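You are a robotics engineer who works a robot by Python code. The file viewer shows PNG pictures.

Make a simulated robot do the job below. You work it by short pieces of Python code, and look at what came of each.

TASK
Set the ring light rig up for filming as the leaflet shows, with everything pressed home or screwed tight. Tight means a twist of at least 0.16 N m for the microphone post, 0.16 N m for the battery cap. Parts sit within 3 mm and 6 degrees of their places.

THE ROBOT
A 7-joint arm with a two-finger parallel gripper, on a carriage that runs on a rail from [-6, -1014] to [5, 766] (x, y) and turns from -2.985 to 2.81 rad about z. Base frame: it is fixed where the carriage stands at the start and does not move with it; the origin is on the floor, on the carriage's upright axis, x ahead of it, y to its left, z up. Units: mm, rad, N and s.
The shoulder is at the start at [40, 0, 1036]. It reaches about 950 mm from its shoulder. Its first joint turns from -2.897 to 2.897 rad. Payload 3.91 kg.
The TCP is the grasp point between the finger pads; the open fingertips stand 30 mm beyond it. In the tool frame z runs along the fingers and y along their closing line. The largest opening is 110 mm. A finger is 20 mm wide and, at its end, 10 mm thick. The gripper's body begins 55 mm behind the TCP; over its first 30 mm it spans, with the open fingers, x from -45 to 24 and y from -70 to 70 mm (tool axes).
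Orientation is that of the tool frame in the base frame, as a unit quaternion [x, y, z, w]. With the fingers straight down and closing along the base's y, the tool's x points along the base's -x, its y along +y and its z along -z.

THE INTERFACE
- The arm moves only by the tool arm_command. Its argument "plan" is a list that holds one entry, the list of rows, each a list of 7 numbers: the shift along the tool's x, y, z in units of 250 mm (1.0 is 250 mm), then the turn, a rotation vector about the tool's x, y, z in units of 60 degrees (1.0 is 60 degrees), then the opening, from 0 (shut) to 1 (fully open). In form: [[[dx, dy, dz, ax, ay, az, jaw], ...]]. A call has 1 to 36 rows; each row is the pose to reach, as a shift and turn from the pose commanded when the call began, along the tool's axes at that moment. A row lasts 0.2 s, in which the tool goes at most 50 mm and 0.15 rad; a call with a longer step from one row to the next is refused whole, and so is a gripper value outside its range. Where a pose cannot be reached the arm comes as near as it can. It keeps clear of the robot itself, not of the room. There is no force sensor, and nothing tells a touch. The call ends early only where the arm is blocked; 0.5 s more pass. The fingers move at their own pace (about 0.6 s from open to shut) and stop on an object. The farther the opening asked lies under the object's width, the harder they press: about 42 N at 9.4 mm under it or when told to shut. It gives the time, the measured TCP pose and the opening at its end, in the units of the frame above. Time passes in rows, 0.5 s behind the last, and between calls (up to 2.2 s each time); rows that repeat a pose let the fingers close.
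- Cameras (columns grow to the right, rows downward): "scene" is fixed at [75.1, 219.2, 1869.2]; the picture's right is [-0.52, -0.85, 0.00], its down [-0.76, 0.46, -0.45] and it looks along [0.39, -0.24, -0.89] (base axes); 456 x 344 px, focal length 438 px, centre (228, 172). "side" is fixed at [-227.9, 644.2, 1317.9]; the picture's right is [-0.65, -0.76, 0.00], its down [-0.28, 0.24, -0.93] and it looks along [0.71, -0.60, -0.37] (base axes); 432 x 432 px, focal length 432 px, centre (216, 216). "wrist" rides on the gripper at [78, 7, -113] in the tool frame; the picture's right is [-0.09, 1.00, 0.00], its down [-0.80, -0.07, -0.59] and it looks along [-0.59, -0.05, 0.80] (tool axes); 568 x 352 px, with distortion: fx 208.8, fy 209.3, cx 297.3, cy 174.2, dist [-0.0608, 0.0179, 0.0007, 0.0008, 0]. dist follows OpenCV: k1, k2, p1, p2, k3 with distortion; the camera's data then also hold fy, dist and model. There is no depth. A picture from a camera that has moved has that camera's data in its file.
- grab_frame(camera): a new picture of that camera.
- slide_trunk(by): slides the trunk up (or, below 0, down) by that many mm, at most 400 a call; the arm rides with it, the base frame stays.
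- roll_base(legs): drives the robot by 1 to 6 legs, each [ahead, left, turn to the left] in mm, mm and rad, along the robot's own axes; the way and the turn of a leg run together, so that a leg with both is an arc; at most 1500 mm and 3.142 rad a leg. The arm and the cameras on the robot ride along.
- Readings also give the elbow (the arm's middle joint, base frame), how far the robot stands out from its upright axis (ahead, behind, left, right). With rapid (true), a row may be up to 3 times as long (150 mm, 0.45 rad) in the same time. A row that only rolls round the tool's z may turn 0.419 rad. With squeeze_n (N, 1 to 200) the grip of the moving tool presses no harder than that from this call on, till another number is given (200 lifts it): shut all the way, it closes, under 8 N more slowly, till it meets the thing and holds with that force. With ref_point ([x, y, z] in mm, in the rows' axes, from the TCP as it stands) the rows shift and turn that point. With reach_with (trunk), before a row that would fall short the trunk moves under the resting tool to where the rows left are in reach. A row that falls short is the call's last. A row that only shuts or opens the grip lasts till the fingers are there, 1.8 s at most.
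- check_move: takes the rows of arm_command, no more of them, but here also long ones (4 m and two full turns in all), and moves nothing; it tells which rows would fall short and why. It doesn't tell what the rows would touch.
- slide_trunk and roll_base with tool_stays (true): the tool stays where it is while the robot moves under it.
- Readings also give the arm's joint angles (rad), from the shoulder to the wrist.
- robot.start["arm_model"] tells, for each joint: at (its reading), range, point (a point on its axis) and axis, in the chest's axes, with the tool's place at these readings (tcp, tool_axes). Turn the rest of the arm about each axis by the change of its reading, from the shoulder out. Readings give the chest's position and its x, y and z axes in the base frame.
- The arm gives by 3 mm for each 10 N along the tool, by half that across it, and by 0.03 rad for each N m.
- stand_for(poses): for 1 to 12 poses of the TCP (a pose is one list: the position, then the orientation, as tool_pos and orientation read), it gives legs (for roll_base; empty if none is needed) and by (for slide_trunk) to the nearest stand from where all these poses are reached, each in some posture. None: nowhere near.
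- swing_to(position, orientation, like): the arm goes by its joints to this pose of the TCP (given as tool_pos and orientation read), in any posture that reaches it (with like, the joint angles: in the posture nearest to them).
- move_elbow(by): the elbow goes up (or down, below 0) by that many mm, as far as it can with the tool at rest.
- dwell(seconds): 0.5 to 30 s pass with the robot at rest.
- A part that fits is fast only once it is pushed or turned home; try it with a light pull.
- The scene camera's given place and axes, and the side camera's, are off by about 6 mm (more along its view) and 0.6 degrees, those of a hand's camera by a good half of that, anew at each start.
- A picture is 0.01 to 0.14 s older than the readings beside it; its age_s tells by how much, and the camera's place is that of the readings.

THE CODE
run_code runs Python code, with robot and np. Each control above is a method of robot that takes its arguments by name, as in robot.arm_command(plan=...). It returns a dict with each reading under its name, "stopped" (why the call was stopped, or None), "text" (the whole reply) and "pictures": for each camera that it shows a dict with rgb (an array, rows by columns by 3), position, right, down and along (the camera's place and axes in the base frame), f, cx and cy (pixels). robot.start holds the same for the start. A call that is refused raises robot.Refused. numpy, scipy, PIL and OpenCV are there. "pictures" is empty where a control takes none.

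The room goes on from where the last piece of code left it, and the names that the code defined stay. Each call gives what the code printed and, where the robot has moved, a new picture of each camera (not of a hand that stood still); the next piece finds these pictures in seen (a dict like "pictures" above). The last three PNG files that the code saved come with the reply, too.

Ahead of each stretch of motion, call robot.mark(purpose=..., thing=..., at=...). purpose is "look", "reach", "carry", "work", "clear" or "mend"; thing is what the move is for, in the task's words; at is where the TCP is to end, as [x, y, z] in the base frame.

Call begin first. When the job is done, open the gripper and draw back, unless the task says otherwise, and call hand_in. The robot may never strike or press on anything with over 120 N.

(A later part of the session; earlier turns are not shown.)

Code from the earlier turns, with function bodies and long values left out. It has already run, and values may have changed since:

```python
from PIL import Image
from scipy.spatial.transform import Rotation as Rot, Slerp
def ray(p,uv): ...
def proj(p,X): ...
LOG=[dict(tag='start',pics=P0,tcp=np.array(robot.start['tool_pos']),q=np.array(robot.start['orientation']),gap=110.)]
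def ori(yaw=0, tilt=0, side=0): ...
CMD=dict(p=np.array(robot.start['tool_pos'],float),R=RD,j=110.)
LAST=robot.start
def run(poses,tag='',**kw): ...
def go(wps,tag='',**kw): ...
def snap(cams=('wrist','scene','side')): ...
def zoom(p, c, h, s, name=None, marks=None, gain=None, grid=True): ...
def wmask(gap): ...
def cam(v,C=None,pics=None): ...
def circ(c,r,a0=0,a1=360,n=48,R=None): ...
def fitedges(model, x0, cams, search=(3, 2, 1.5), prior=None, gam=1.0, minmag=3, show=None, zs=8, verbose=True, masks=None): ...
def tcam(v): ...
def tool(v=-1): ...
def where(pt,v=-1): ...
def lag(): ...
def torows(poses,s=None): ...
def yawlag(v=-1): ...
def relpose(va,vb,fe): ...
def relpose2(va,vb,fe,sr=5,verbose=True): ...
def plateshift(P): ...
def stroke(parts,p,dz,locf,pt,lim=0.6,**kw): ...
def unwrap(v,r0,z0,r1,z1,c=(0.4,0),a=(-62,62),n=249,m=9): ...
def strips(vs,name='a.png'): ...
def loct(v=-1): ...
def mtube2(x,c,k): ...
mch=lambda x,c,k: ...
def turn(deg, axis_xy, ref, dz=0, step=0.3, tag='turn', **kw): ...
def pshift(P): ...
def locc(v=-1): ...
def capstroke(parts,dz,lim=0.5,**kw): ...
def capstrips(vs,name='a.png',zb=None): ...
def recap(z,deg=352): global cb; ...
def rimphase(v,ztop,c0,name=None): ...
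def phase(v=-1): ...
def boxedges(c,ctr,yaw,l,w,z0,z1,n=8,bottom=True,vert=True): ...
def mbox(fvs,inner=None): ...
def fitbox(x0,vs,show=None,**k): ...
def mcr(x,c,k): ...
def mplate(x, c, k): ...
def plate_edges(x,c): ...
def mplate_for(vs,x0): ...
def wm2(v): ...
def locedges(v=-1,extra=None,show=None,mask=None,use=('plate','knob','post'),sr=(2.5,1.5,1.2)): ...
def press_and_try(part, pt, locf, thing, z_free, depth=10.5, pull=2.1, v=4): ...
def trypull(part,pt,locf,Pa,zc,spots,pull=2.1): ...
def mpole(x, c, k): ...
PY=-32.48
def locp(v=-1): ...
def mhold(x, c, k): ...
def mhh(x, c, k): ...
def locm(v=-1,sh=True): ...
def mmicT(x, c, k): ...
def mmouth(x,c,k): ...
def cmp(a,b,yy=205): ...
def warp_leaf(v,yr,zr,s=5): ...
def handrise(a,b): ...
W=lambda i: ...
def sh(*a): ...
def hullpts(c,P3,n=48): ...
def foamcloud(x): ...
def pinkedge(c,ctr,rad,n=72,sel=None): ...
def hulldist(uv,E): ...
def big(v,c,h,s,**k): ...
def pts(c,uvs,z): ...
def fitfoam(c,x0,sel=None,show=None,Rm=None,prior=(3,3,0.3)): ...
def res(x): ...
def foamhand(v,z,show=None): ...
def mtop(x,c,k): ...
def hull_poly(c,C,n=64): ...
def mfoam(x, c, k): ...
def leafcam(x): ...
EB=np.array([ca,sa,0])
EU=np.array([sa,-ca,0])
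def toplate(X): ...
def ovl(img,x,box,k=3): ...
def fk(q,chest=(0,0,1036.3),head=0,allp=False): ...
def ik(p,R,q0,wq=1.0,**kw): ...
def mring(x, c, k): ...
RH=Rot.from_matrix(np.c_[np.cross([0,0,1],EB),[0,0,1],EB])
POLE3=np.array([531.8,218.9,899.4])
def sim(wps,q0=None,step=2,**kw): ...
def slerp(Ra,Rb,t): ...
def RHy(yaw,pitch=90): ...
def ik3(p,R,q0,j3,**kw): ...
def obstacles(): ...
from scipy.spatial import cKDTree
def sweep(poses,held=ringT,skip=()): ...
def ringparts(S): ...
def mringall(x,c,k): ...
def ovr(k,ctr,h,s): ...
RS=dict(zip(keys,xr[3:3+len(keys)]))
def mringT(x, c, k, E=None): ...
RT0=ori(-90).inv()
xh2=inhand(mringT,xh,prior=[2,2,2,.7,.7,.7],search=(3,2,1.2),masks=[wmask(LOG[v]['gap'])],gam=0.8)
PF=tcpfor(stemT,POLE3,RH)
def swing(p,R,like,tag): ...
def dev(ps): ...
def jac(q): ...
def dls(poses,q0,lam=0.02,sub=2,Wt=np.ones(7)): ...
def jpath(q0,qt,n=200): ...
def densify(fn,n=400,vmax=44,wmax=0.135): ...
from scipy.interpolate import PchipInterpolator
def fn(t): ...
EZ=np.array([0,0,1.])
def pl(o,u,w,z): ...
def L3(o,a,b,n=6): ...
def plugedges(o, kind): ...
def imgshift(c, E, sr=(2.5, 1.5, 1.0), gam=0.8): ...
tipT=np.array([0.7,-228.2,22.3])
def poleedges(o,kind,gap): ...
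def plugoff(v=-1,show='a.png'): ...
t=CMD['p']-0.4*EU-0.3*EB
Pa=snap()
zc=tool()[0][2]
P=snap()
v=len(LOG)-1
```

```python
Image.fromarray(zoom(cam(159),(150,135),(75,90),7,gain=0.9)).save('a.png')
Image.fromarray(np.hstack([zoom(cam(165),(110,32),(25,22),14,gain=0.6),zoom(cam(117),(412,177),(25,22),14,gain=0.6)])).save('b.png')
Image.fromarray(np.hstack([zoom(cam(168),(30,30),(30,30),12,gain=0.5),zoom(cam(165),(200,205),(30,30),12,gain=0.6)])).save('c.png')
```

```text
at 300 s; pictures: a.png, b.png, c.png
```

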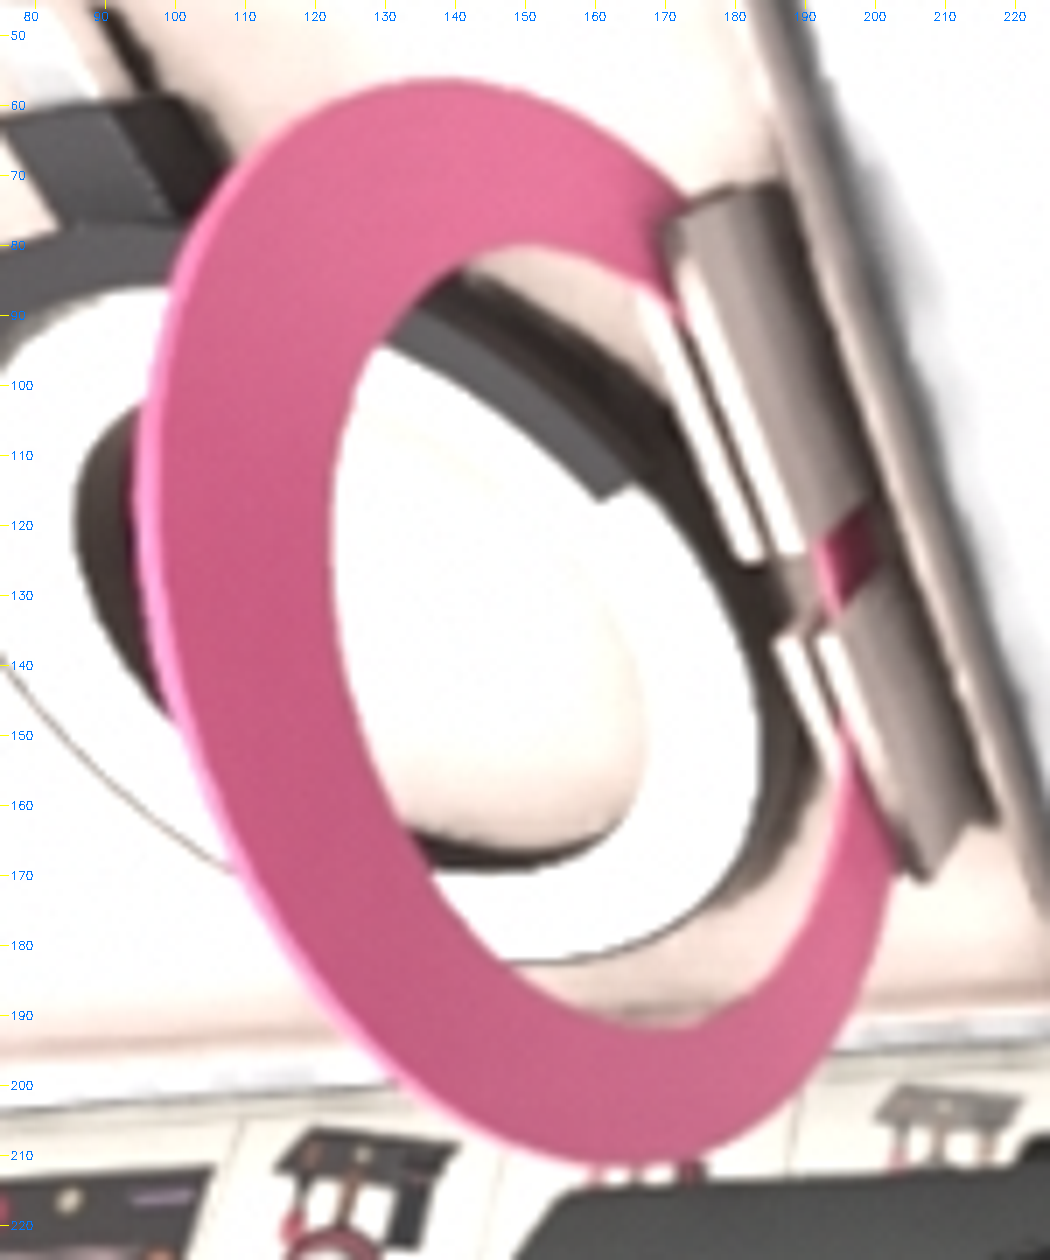

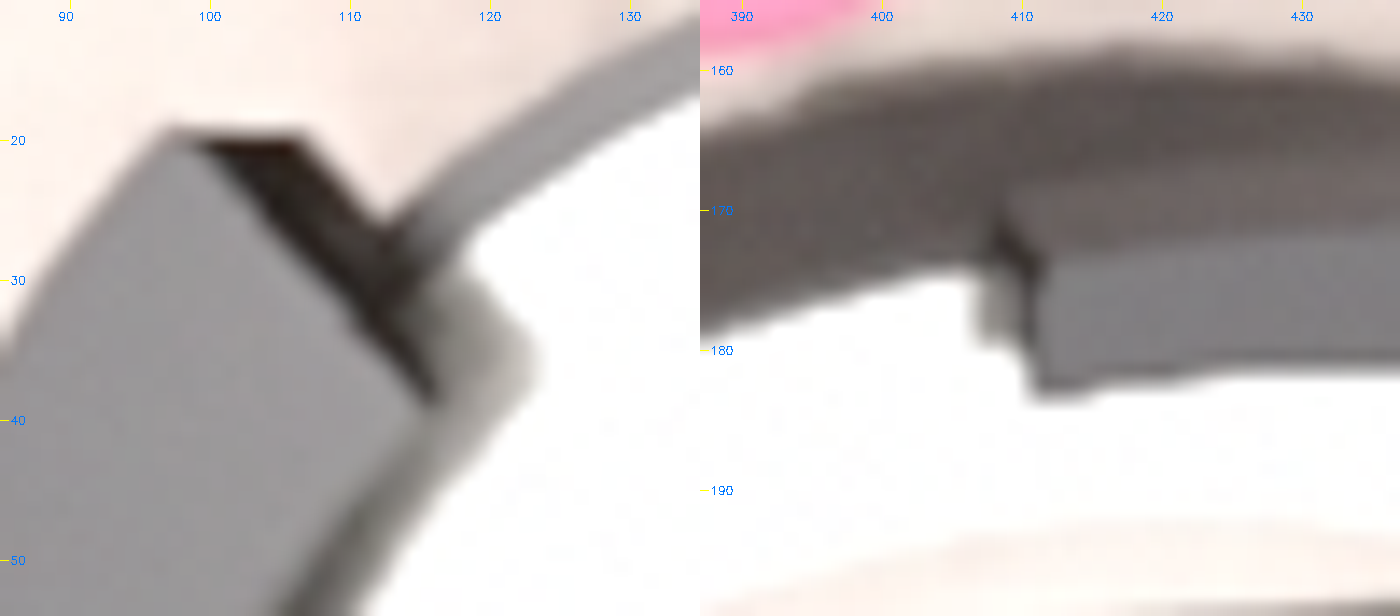

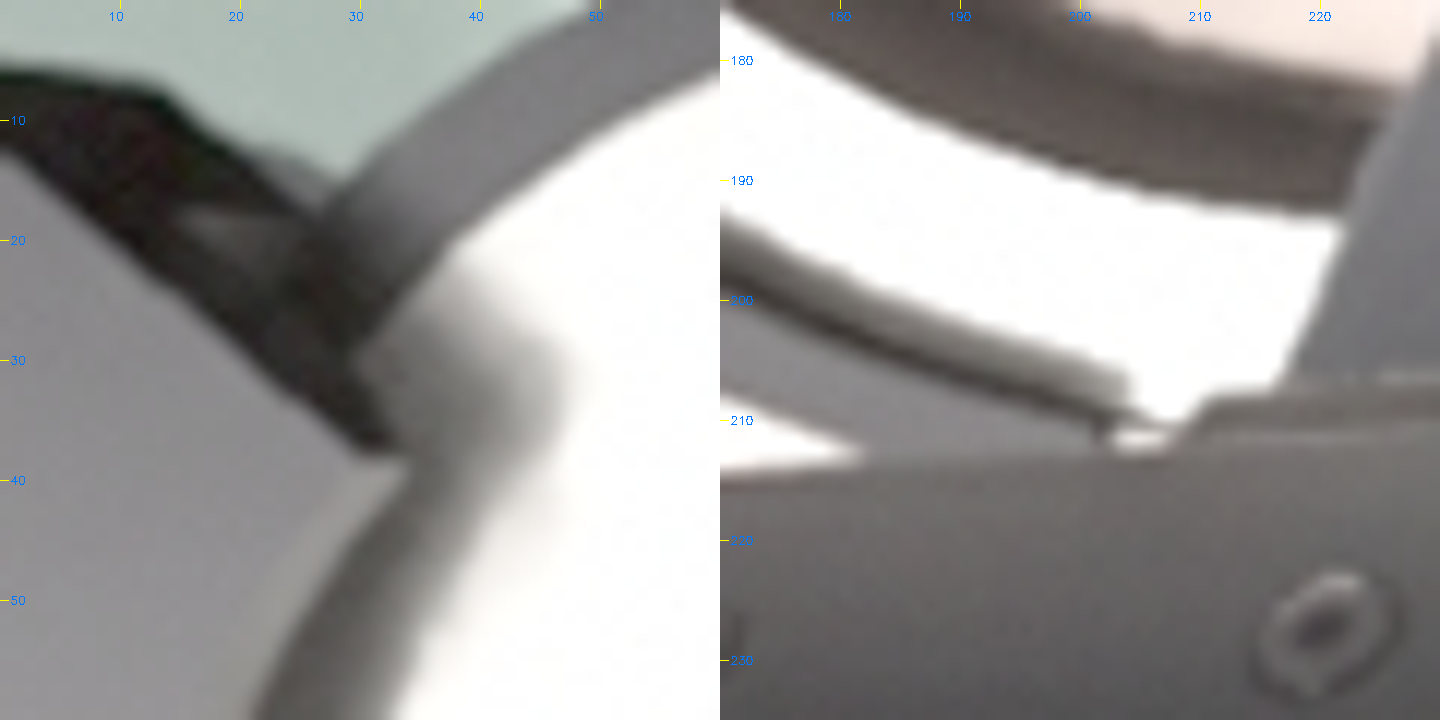

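```python
def ringframe(x): return np.array(x[:3]),Rot.from_rotvec(x[3:6],degrees=True)*RT0
o,Rm=ringframe(xh2);c=tcam(168)
for al in (68,69,70):
    er=np.array([-np.cos(np.radians(al)),np.sin(np.radians(al)),0]);n=np.cross(er,[0,0,1]);out=[]
    for nm,uv in dict(lip_front_in=(29.7,38),lip_back_in=(33.7,38),slot_floor_lip=(14,17.5),slot_floor_face=(26.5,18),outer_back=(13.5,7.8)).items():
        a,d=ray(c,uv);a=Rm.inv().apply(a-o);d=Rm.inv().apply(d);X=a-d*(a@n)/(d@n);out.append((nm,round(X@er,1),round(X[2],1)))
    print(al,out)
def mfilt(x,c,k): # centre xyz, ro, ri, yaw, lean, half thickness
    R=Rot.from_euler('z',x[5],degrees=True)*Rot.from_euler('x',90+x[6],degrees=True);n=R.apply([0,0,1]);out=[]
    for r,sg in((x[3],1),(x[4],-1)):
        a0,a1=FA[k];t=np.radians(np.linspace(a0,a1,60));rad=R.apply(np.c_[np.cos(t),np.sin(t),0*t]);X=x[:3]+r*rad
        vis=((c['position']-X)*rad*sg).sum(1)>0;side=np.sign((c['position']-x[:3])@n)
        out.append(X+np.where(vis,-side,side)[:,None]*x[7]*n)
    return out
fv=[159,138,141,163,'S','D',0];FA=[(-25,205),(-25,205),(-25,80),(-25,205),(0,200),(-20,200),(-20,200)]
cams=[cam(v) if not isinstance(v,str) else cam(v,pics=LOG[169]['pics']) for v in fv];ms=[wmask(LOG[v]['gap']) if not isinstance(v,str) else None for v in fv]
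xfl=fitedges(mfilt,[442,-19,901,97,70,0,0,1.5],cams,search=(5,4,3,2,1.2),masks=ms,prior=[5,5,3,3,3,2,3,1])
t=[zoom(cams[k],proj(cams[k],xfl[:3]),h,s_,marks=[np.vstack([proj(cams[k],l) for l in mfilt(xfl,cams[k],k)])]) for k,h,s_ in((0,90,4),(1,90,4),(4,45,8),(5,45,8))]
Image.fromarray(np.vstack([np.hstack(t[:2]),np.hstack(t[2:])])).save('a.png')
```

```text
68 [('lip_front_in', np.float64(91.3), np.float64(19.4)), ('lip_back_in', np.float64(91.3), np.float64(17.8)), ('slot_floor_lip', np.float64(99.3), np.float64(16.4)), ('slot_floor_face', np.float64(99.5), np.float64(11.5)), ('outer_back', np.float64(103.2), np.float64(12.2))]
69 [('lip_front_in', np.float64(90.6), np.float64(20.9)), ('lip_back_in', np.float64(90.6), np.float64(19.4)), ('slot_floor_lip', np.float64(98.4), np.float64(18.1)), ('slot_floor_face', np.float64(98.6), np.float64(13.3)), ('outer_back', np.float64(102.2), np.float64(14.1))]
70 [('lip_front_in', np.float64(90.0), np.float64(22.5)), ('lip_back_in', np.float64(89.9), np.float64(20.9)), ('slot_floor_lip', np.float64(97.6), np.float64(19.8)), ('slot_floor_face', np.float64(97.8), np.float64(15.1)), ('outer_back', np.float64(101.3), np.float64(15.9))]
fit [446.639 -17.047 902.065  97.634  72.016  -0.268  -0.11    1.037] sd [0.077 0.115 0.113 0.099 0.101 0.048 0.093 0.077] n [93, 79, 33, 56, 115, 116, 96] med px 0.25
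at 300 s; pictures: a.png
```

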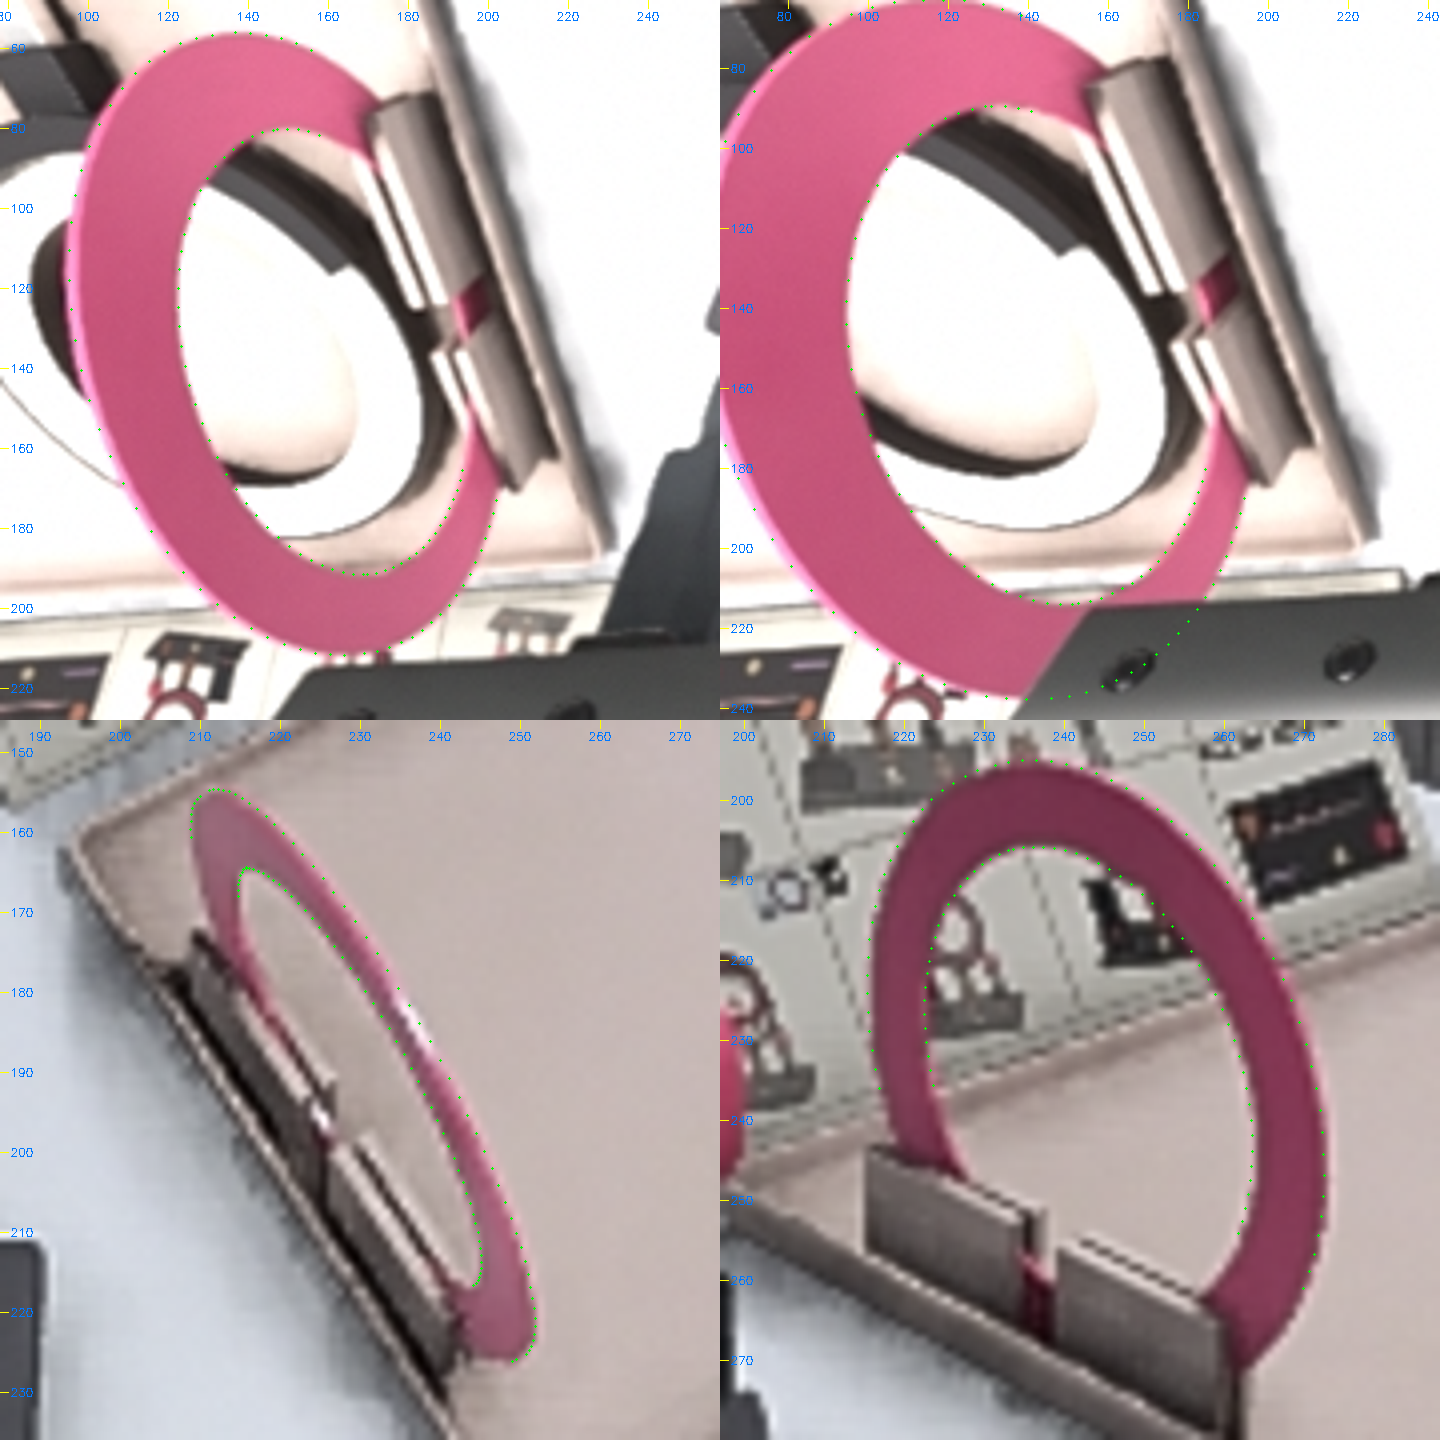

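```python
RC3=POLE3+[0,0,125.1]
def ringcloud():
    t=np.radians(np.arange(0,360,4));return np.vstack([RC3+np.outer(r*np.cos(t),EU)+np.outer(r*np.sin(t),EZ)+w*EB for r in(70,85,100.5) for w in(-10,10)]+[RC3+np.outer(104*np.sin(t2),EU)-np.outer(104*np.cos(t2),EZ)-19*EB for t2 in[np.radians(np.arange(-68,69,4))]])
O=obstacles();O['ring']=ringcloud();O['filter']=np.vstack([np.c_[446.6+r*np.cos(t),-17.3+0*t,902+r*np.sin(t)] for r in(98,85,72) for t in[np.linspace(0,2*np.pi,120)]])
OB={k:cKDTree(v) for k,v in O.items()}
handT=np.array([[x,y,z] for x in(-45,-10,24) for y in(-70,-35,0,35,70) for z in(-55,-85,-120)]+[[x,y,z] for x in(50,78,105) for y in(-20,7,35) for z in(-92,-135)]+[[x,y,z] for x in(-10,10) for y in(-34,-24,24,34) for z in(30,15,0,-30)]+[[55*np.cos(a),55*np.sin(a),z] for a in np.arange(0,6.2,0.6) for z in(-150,-205,-250)])
def Rg(yaw,pitch,roll): return Rot.from_euler('z',yaw,degrees=True)*Rot.from_euler('y',-pitch,degrees=True)*ori(roll)
def spline(nodes,ts=None):
    nodes=np.array(nodes,float)
    if ts is None:
        d=np.maximum(np.linalg.norm(np.diff(nodes[:,:3],axis=0),axis=1)/44,np.linalg.norm(np.diff(nodes[:,3:6],axis=0),axis=1)/7.7);ts=np.r_[0,np.cumsum(d)]/d.sum()
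    sp=PchipInterpolator(ts,nodes);return lambda t:(sp(t)[:3],Rg(*sp(t)[3:6]),float(sp(t)[6]))
FH=np.array([446.6,-17.3,1062])
p1=CMD['p']+[0,0,-2]-62*EB
for n2,n3 in [([440,95,1150,-5,88,-90],[475,10,1135,0,45,-45]),([445,80,1165,0,85,-80],[480,10,1140,0,45,-40]),([450,60,1170,3,80,-70],[480,0,1135,0,40,-35]),([455,100,1170,8,80,-80],[490,40,1150,5,45,-45])]:
    fn=spline([[*(CMD['p']+[0,0,-2]),PY,90,-90,48],[*p1,PY,90,-90,48],n2+[40],n3+[30],[*(FH+[3,0,22]),0,6,-5,22],[*FH,0,0,0,20]])
    ps=densify(fn,vmax=42,wmax=0.13);Qs=dls(ps,LAST['joint angles'])
    print(len(ps),Qs[-1].round(2),'dq',abs(np.diff(Qs,axis=0)).max().round(2),sweep([(p,R) for p,R,j in ps[1:]],held=np.zeros((1,3))),'J4max',Qs[:,3].max().round(2))
for q,(p,R,j) in zip(Qs,ps): print(p.round(0),q.round(2))
```

```text
23 [-1.88 -0.65 -1.5   1.99  2.46 -1.28 -2.52] dq 0.43 {'filter': (40, 21), 'leaflet': (264, 15), 'mic': (73, 1), 'pole': (184, 0), 'cap': (220, 0), 'ring': (13, 2), 'table': (229, 21)} J4max 2.57
22 [-1.88 -0.62 -1.52  1.99  2.49 -1.26 -2.54] dq 0.45 {'filter': (40, 20), 'leaflet': (262, 14), 'mic': (77, 1), 'pole': (185, 0), 'cap': (221, 0), 'ring': (12, 2), 'table': (229, 20)} J4max 2.57
22 [-1.88 -0.58 -1.55  1.99  2.52 -1.24 -2.58] dq 0.51 {'filter': (40, 20), 'leaflet': (259, 14), 'mic': (78, 1), 'pole': (184, 0), 'cap': (219, 0), 'ring': (10, 2), 'table': (229, 20)} J4max 2.57
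23 [-1.88 -0.57 -1.55  1.99  2.53 -1.24 -2.58] dq 0.56 {'filter': (40, 21), 'leaflet': (263, 15), 'mic': (79, 1), 'pole': (184, 0), 'cap': (216, 0), 'ring': (10, 3), 'table': (229, 21)} J4max 2.56
[ 480.  255. 1110.] [-1.44  0.51 -0.61  2.02  1.67 -1.28  0.88]
[ 459.  254. 1115.] [-1.49  0.44 -0.61  2.1   1.63 -1.29  0.9 ]
[ 457.  229. 1125.] [-1.5   0.31 -0.64  2.23  1.45 -1.23  0.93]
[ 457.  204. 1135.] [-1.49  0.17 -0.67  2.35  1.27 -1.17  0.95]
[ 456.  178. 1146.] [-1.47  0.02 -0.7   2.45  1.08 -1.11  0.92]
[ 455.  151. 1156.] [-1.43 -0.15 -0.74  2.52  0.89 -1.03  0.85]
[ 455.  123. 1165.] [-1.37 -0.33 -0.78  2.56  0.74 -0.89  0.73]
[ 455.   94. 1170.] [-1.28 -0.46 -0.78  2.56  0.72 -0.72  0.53]
[ 461.   80. 1168.] [-1.18 -0.46 -0.74  2.52  0.83 -0.58  0.33]
[ 467.   71. 1166.] [-1.06 -0.42 -0.68  2.47  0.99 -0.44  0.11]
[ 474.   64. 1163.] [-0.89 -0.36 -0.59  2.41  1.22 -0.3  -0.19]
[ 481.   57. 1160.] [-0.75 -0.31 -0.51  2.35  1.71 -0.21 -0.74]
[ 486.   51. 1156.] [-0.93 -0.31 -0.67  2.29  2.08 -0.3  -1.22]
[ 489.   44. 1152.] [-1.1  -0.33 -0.82  2.23  2.25 -0.42 -1.5 ]
[ 490.   36. 1148.] [-1.23 -0.35 -0.94  2.18  2.35 -0.53 -1.7 ]
[ 487.   26. 1142.] [-1.33 -0.37 -1.03  2.14  2.41 -0.64 -1.87]
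[ 481.   16. 1136.] [-1.4  -0.39 -1.1   2.11  2.45 -0.74 -2.01]
[ 475.    5. 1128.] [-1.47 -0.42 -1.17  2.09  2.48 -0.84 -2.13]
[ 467.   -4. 1118.] [-1.53 -0.44 -1.23  2.06  2.5  -0.93 -2.25]
[ 460.  -11. 1108.] [-1.6  -0.47 -1.3   2.04  2.52 -1.02 -2.35]
[ 454.  -16. 1096.] [-1.68 -0.49 -1.38  2.02  2.53 -1.1  -2.44]
[ 449.  -17. 1083.] [-1.77 -0.53 -1.46  2.    2.54 -1.17 -2.52]
[ 447.  -17. 1062.] [-1.88 -0.57 -1.55  1.99  2.53 -1.24 -2.58]
at 300 s; pictures: none, as the robot has not moved
```

```python
q0=np.array(LAST['joint angles'])
def jspline(Qn,ts,start,end,js):
    sp=PchipInterpolator(ts,np.array(Qn));jj=PchipInterpolator(ts,js)
    pa,Ra=fk(Qn[0]);pb,Rb=fk(Qn[-1]);d0=(start[0]-pa,(start[1]*Ra.inv()).as_rotvec());d1=(end[0]-pb,(end[1]*Rb.inv()).as_rotvec())
    def fn(t):
        p,R=fk(sp(t));k0=max(0,1-t/0.3);k1=max(0,(t-0.7)/0.3)
        return p+k0*d0[0]+k1*d1[0],Rot.from_rotvec(k0*d0[1]+k1*d1[1])*R,float(jj(t))
    return fn
pS=CMD['p']+[0,0,-2];pB=pS-40*EB
qB,_=ik(pB,RH,q0,wq=0.5);q1,_=ik(pS-52*EB+[0,0,45],RH,qB,wq=0.5)
res_=[]
for j1,j2,j4,j5 in [(-0.95,0.05,2.0,0.15),(-0.85,0.05,2.05,0.15),(-0.85,0.0,2.1,0.25),(-0.9,0.0,2.1,0.35),(-0.8,0.0,2.15,0.3)]:
    qm=np.array([j1,j2,-0.62,j4,j5,-0.5,0.7]);qe,_=ik3(FH,ori(0),np.array([-0.5,0.1,-0.55,1.98,0.06,1.1,-0.1]),-0.55)
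    qd,_=ik3(FH+[15,3,30],Rg(0,10,-5),qe,-0.56)
    fn=jspline([qB,q1,qm,qd,qe],[0,0.1,0.52,0.93,1],(pB,RH),(FH,ori(0)),[48,48,36,22,20])
    ps=densify(fn,vmax=43,wmax=0.135);ps=[(pS-18*EB,RH,48),(pB,RH,48)]+ps;Qs=dls(ps,q0)
    print(len(ps),Qs[-1].round(2),'dq',abs(np.diff(Qs,axis=0)).max().round(2),sweep([(p,R) for p,R,j in ps[2:]],held=np.zeros((1,3))),'J4max',Qs[:,3].max().round(2),'zmax',max(p[2] for p,R,j in ps).round(0));res_.append(ps)
```

```text
26 [-0.31  0.1  -0.37  1.99  0.04  1.06 -0.09] dq 0.39 {'filter': (40, 23), 'leaflet': (196, 16), 'mic': (119, 0), 'pole': (213, 0), 'cap': (235, 0), 'ring': (34, 1), 'table': (229, 23)} J4max 2.02 zmax 1317.0
26 [-0.26  0.1  -0.33  1.99  0.04  1.06 -0.08] dq 0.45 {'filter': (40, 23), 'leaflet': (186, 14), 'mic': (118, 0), 'pole': (212, 0), 'cap': (234, 0), 'ring': (29, 1), 'table': (229, 23)} J4max 2.05 zmax 1297.0
25 [-0.91  0.18 -1.04  1.99  0.18  1.07 -0.22] dq 0.21 {'filter': (40, 22), 'leaflet': (194, 13), 'mic': (118, 0), 'pole': (213, 0), 'cap': (235, 0), 'ring': (29, 1), 'table': (229, 22)} J4max 2.1 zmax 1291.0
25 [-0.91  0.18 -1.05  1.99  0.18  1.07 -0.22] dq 0.2 {'filter': (40, 22), 'leaflet': (198, 13), 'mic': (118, 0), 'pole': (212, 0), 'cap': (234, 0), 'ring': (29, 1), 'table': (229, 22)} J4max 2.1 zmax 1284.0
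25 [-0.91  0.18 -1.04  1.99  0.18  1.07 -0.22] dq 0.21 {'filter': (40, 22), 'leaflet': (191, 12), 'mic': (118, 0), 'pole': (212, 0), 'cap': (234, 0), 'ring': (26, 1), 'table': (229, 22)} J4max 2.15 zmax 1268.0
at 300 s; pictures: none, as the robot has not moved
```

```python
for k in (2,3,4):
    ps=res_[k]
    for lam,sub,d in [(0.005,4,0),(0.05,1,0),(0.02,2,.05),(0.02,2,-.05)]:
        qq,_=ik3(*fk(q0),q0,q0[2]+d);Qs=dls(ps,qq,lam,sub);print(k,lam,sub,d,Qs[-1].round(2),abs(np.diff(Qs,axis=0)).max().round(2))
ps=res_[3]
for q,(p,R,j) in zip(dls(ps,q0),ps): print(p.round(0),q.round(2))
print(robot.check_move(plan=[torows(ps)])['text'])
```

```text
2 0.005 4 0 [-0.88  0.17 -1.01  1.99  0.17  1.07 -0.21] 0.21
2 0.05 1 0 [-0.93  0.19 -1.08  1.99  0.19  1.07 -0.23] 0.21
2 0.02 2 0.05 [-0.87  0.17 -1.    1.99  0.16  1.07 -0.2 ] 0.2
2 0.02 2 -0.05 [-0.94  0.19 -1.08  1.99  0.19  1.07 -0.23] 0.21
3 0.005 4 0 [-0.9   0.18 -1.03  1.99  0.17  1.07 -0.21] 0.2
3 0.05 1 0 [-0.93  0.19 -1.07  1.99  0.19  1.07 -0.23] 0.2
3 0.02 2 0.05 [-0.88  0.17 -1.01  1.99  0.16  1.07 -0.2 ] 0.2
3 0.02 2 -0.05 [-0.95  0.19 -1.1   1.99  0.2   1.07 -0.24] 0.2
4 0.005 4 0 [-0.85  0.16 -0.98  1.99  0.16  1.07 -0.2 ] 0.21
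4 0.05 1 0 [-0.93  0.19 -1.07  1.99  0.19  1.07 -0.23] 0.21
4 0.02 2 0.05 [-0.87  0.17 -1.    1.99  0.16  1.07 -0.2 ] 0.21
4 0.02 2 -0.05 [-0.94  0.19 -1.09  1.99  0.19  1.07 -0.23] 0.22
[ 498.  242. 1110.] [-1.4   0.52 -0.63  2.02  1.63 -1.24  0.89]
[ 480.  253. 1110.] [-1.44  0.51 -0.61  2.02  1.66 -1.28  0.88]
[ 470.  261. 1149.] [-1.48  0.43 -0.62  1.99  1.67 -1.33  0.78]
[ 486.  247. 1184.] [-1.47  0.34 -0.65  2.    1.58 -1.28  0.75]
[ 512.  234. 1214.] [-1.44  0.28 -0.69  2.02  1.43 -1.2   0.74]
[ 537.  218. 1243.] [-1.4   0.22 -0.73  2.03  1.23 -1.1   0.74]
[ 557.  203. 1265.] [-1.36  0.16 -0.77  2.05  1.03 -1.    0.75]
[ 572.  188. 1279.] [-1.32  0.11 -0.8   2.07  0.84 -0.9   0.75]
[ 582.  172. 1284.] [-1.28  0.07 -0.83  2.08  0.67 -0.8   0.74]
[ 589.  155. 1281.] [-1.24  0.03 -0.86  2.09  0.52 -0.69  0.73]
[ 594.  137. 1269.] [-1.21  0.01 -0.89  2.1   0.4  -0.58  0.71]
[ 598.  119. 1248.] [-1.18  0.   -0.92  2.1   0.33 -0.45  0.69]
[ 598.  106. 1226.] [-1.16  0.   -0.94  2.1   0.28 -0.33  0.66]
[ 596.   94. 1206.] [-1.14  0.   -0.96  2.09  0.24 -0.2   0.63]
[ 590.   84. 1186.] [-1.13  0.   -0.97  2.08  0.19 -0.08  0.59]
[ 582.   73. 1168.] [-1.11  0.   -0.98  2.07  0.21  0.04  0.5 ]
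[ 572.   62. 1152.] [-1.1   0.01 -0.99  2.07  0.16  0.16  0.47]
[ 559.   50. 1137.] [-1.08  0.01 -1.    2.06  0.13  0.29  0.42]
[ 544.   39. 1124.] [-1.07  0.01 -1.01  2.05  0.11  0.41  0.36]
[ 528.   27. 1113.] [-1.06  0.01 -1.02  2.04  0.09  0.53  0.29]
[ 510.   15. 1104.] [-1.05  0.02 -1.03  2.03  0.07  0.65  0.22]
[ 491.    4. 1098.] [-1.03  0.02 -1.04  2.02  0.06  0.77  0.15]
[ 472.   -8. 1094.] [-1.01  0.03 -1.06  2.    0.05  0.89  0.06]
[ 455.  -17. 1086.] [-0.98  0.07 -1.07  1.99  0.08  1.   -0.07]
[ 447.  -17. 1062.] [-0.91  0.18 -1.05  1.99  0.18  1.07 -0.22]
every row is in reach
at 300 s; pictures: scene, wrist, side
```

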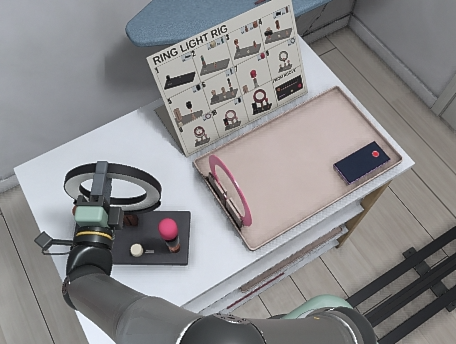

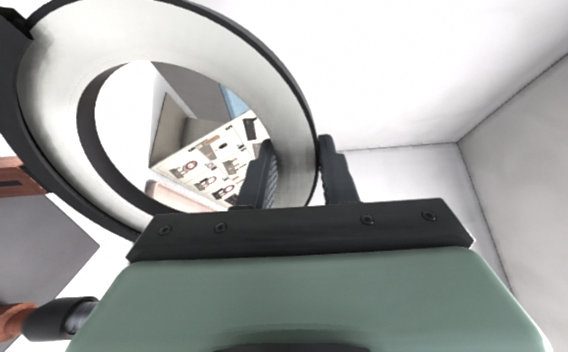

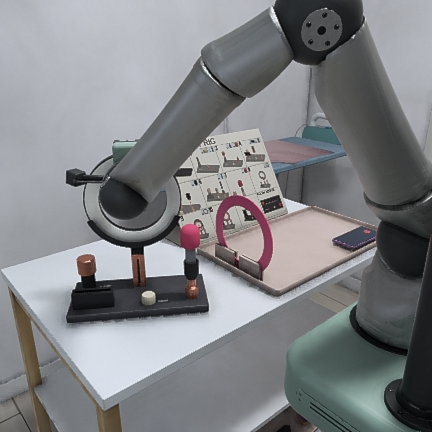

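```python
robot.mark(purpose='clear',thing='ring light',at=[float(a) for a in pB])
run([(pS,RH,0),(pS,RH,48),(pS,RH,48)],'ring release')
robot.mark(purpose='reach',thing='filter',at=[446.6,-17.3,1021])
poses=[(pS-8*EB,RH,48),(pS-26*EB,RH,48),(pS-44*EB+[0,0,4],RH,48)]+res_[3][2:-1]+[(FH+[0.5,0,6],ori(0),20),(FH+[0,0,-8],ori(0),20),(FH+[0,0,-14],ori(0),20)]
print([round(np.linalg.norm(a[0]-b[0])) for a,b in zip(poses[:-1],poses[1:])],max((a[1].inv()*b[1]).magnitude() for a,b in zip(poses[:-1],poses[1:])))
run(poses,'filter hover')
P=snap();v=len(LOG)-1
zoom(P['wrist'],(297,110),(110,105),5,'a.png',gain=0.9)
Image.fromarray(np.hstack([zoom(cam('D',pics=P),(135,215),(60,75),6,gain=0.8),zoom(cam('S',pics=P),(120,205),(60,75),6,gain=0.8)])).save('b.png')
```

```text
[174] ring release t=301.0 tcp=[ 514.5  231.5 1109.4] err=[ 0.952 -0.441 -0.462] rerr(deg)=[-0.284 -0.156 -0.04 ] gap=48.1 stopped=None J=[-1.37, 0.527, -0.639, 2.009, 1.602, -1.208, 0.901]
[18, 18, 37, 41, 42, 41, 34, 25, 20, 19, 23, 28, 25, 24, 23, 23, 22, 22, 23, 23, 23, 23, 23, 21, 19, 14, 6] 0.13155204338678833
[175] filter hover t=307.0 tcp=[ 447.5  -19.1 1047.2] err=[ 0.9 -1.8 -0.8] rerr(deg)=[-0.115 -0.344 -0.115] gap=19.8 stopped=None J=[-0.901, 0.218, -1.056, 2.011, 0.22, 1.03, -0.258]
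at 307 s; pictures: scene, wrist, side, a.png, b.png
```

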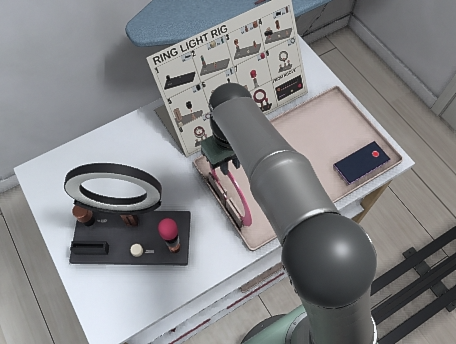

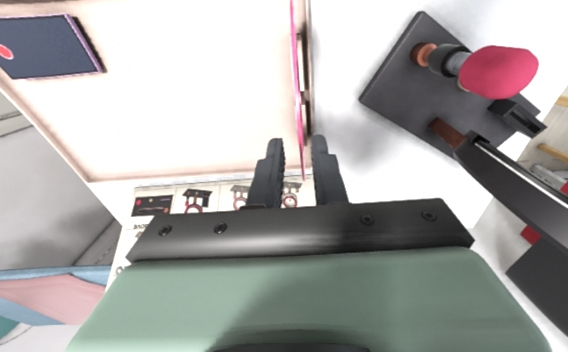

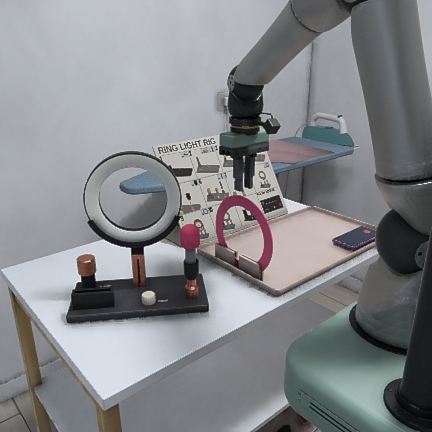

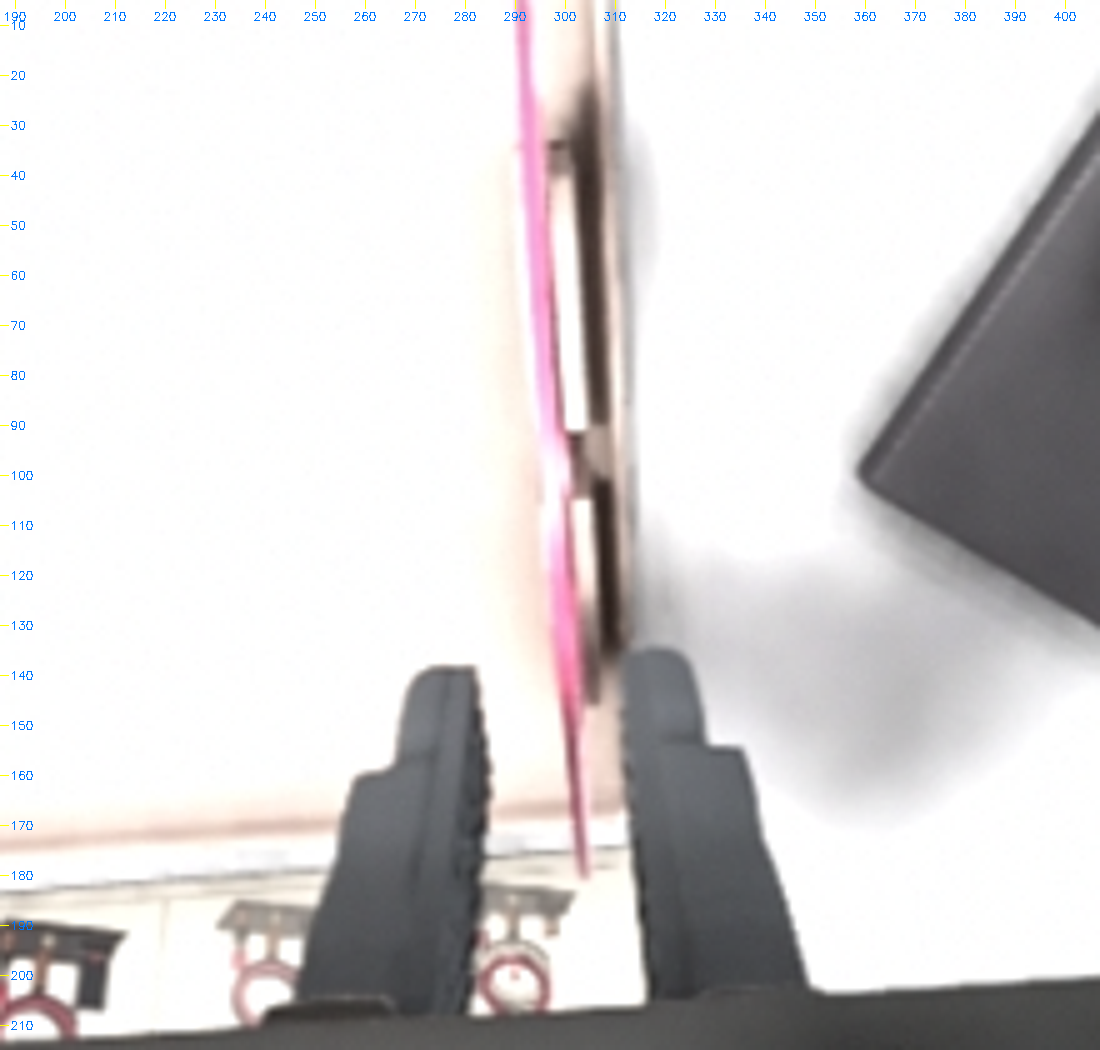

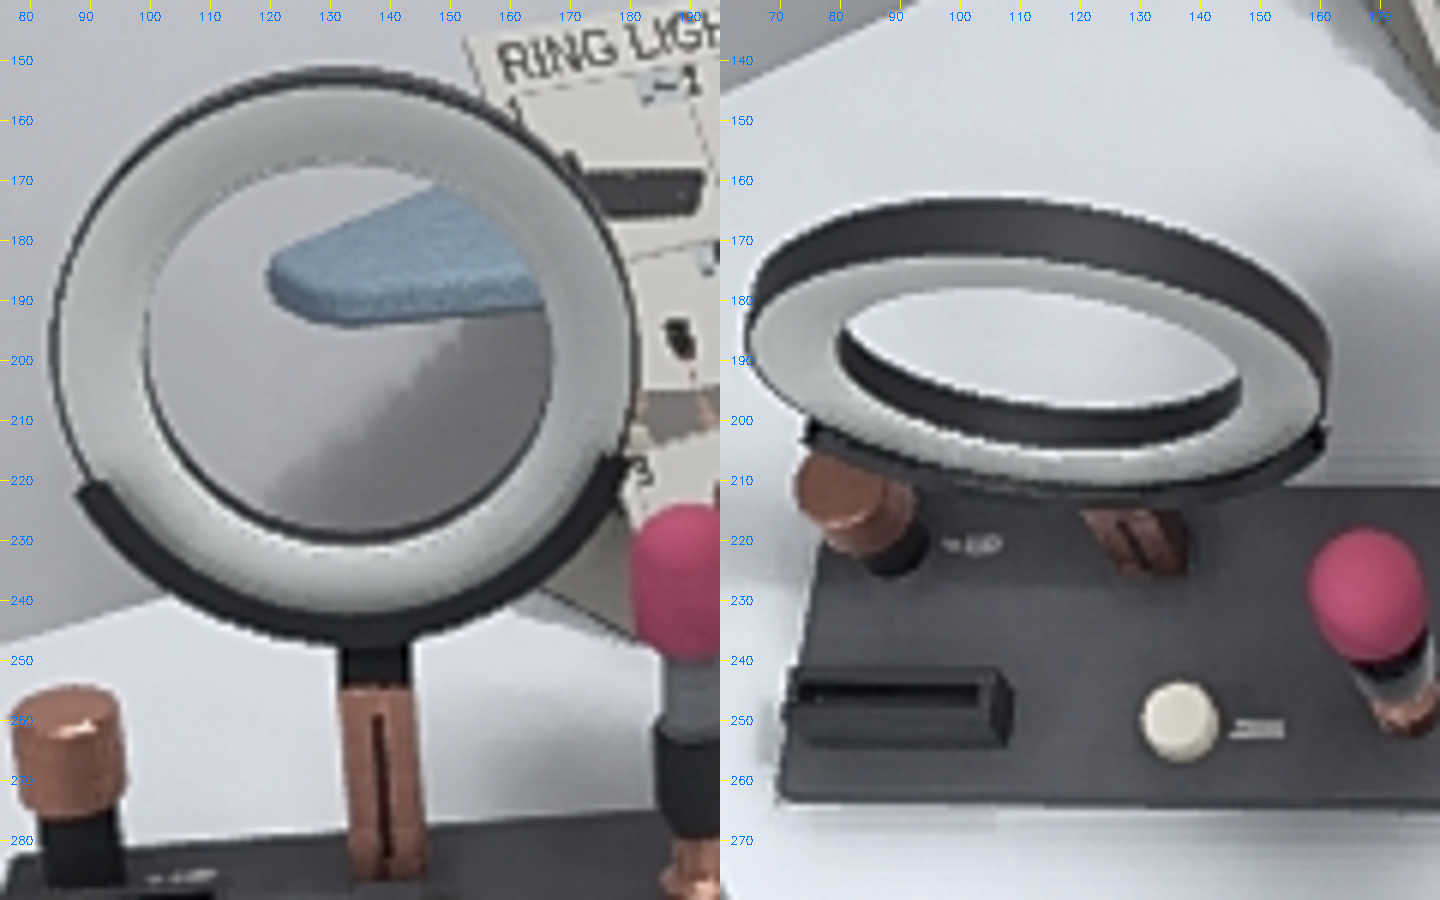

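```python
v=175;c=cam(v)
def medge(x,c,k,a0=95,a1=170): # edge-on: both rims. x: y0,yaw,lean,half t ; centre x,z fixed
    R=Rot.from_euler('z',x[1],degrees=True)*Rot.from_euler('x',90+x[2],degrees=True);n=R.apply([0,0,1]);o=np.array([FC[0],x[0],FC[2]])
    return [circ(o+x[3]*n,98,75,165,30,R),circ(o-x[3]*n,72,100,150,2,R)[:2],circ(o+x[3]*n,98,45,72,8,R)][:1]+[circ(o-x[3]*n,98,78,92,6,R),circ(o+x[3]*n,98,50,72,6,R)]
FC=np.array([446.6,-17.3,902])
for yy in (-19,-17.3,-15.6): pass
x=[-17.3,0,0,1.7]
mk_=[np.vstack([proj(c,circ(np.array([446.6,-17.3+s*1.7,902]),98,20,175,60,Rot.from_euler('x',90,degrees=True)))]) for s in(-1,1)]
a=zoom(c,(297,95),(22,92),7,marks=mk_,gain=1.3)
rc=lambda x:(RC3+x[0]*EU+x[1]*EB+x[2]*EZ,Rot.from_rotvec(x[3]*EU+x[4]*EB+x[5]*EZ,degrees=True)*RH*RT0)
def ringmodel(x,E):
    o,Rm=rc(x);d=ringparts(RS);d['bo']=lambda a0,a1,z=-9.9:circ([0,0,z],100.3,a0,a1,int(abs(a1-a0)/4)+2);return [o+Rm.apply(d[e[0]](*e[1:])) for e in E]
ER={'D':[('wi',130,230),('wo',-80,80),('li',120,240),('lo',115,168),('lo',192,225),('bo',-60,60)],'S':[('wi',130,230),('wo',-70,70),('bo',-60,60),('wi',-60,60)]}
cs=[cam('D',pics=P),cam('S',pics=P)]
xg=fitedges(lambda x,c,k:ringmodel(x,ER['DS'[k]]),np.zeros(6),cs,prior=[3,3,1,1,1,2],search=(2,1.5,1),show='b.png')
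Image.fromarray(np.hstack([a,zoom(c,(480,150),(88,92),7,marks=[np.vstack([proj(c,l) for l in ringmodel(xg,[('wo',-170,-10),('bo',-170,-10),('bo',-170,-10,9.9),('lo',180,248),('li',180,248)])])],gain=0.7)])).save('a.png')
```

```text
fit [ 0.407 -0.574  0.639  0.767  4.578 -0.018] sd [0.105 0.149 0.113 0.101 0.605 0.135] n [153, 127] med px 0.15
at 307 s; pictures: b.png, a.png
```

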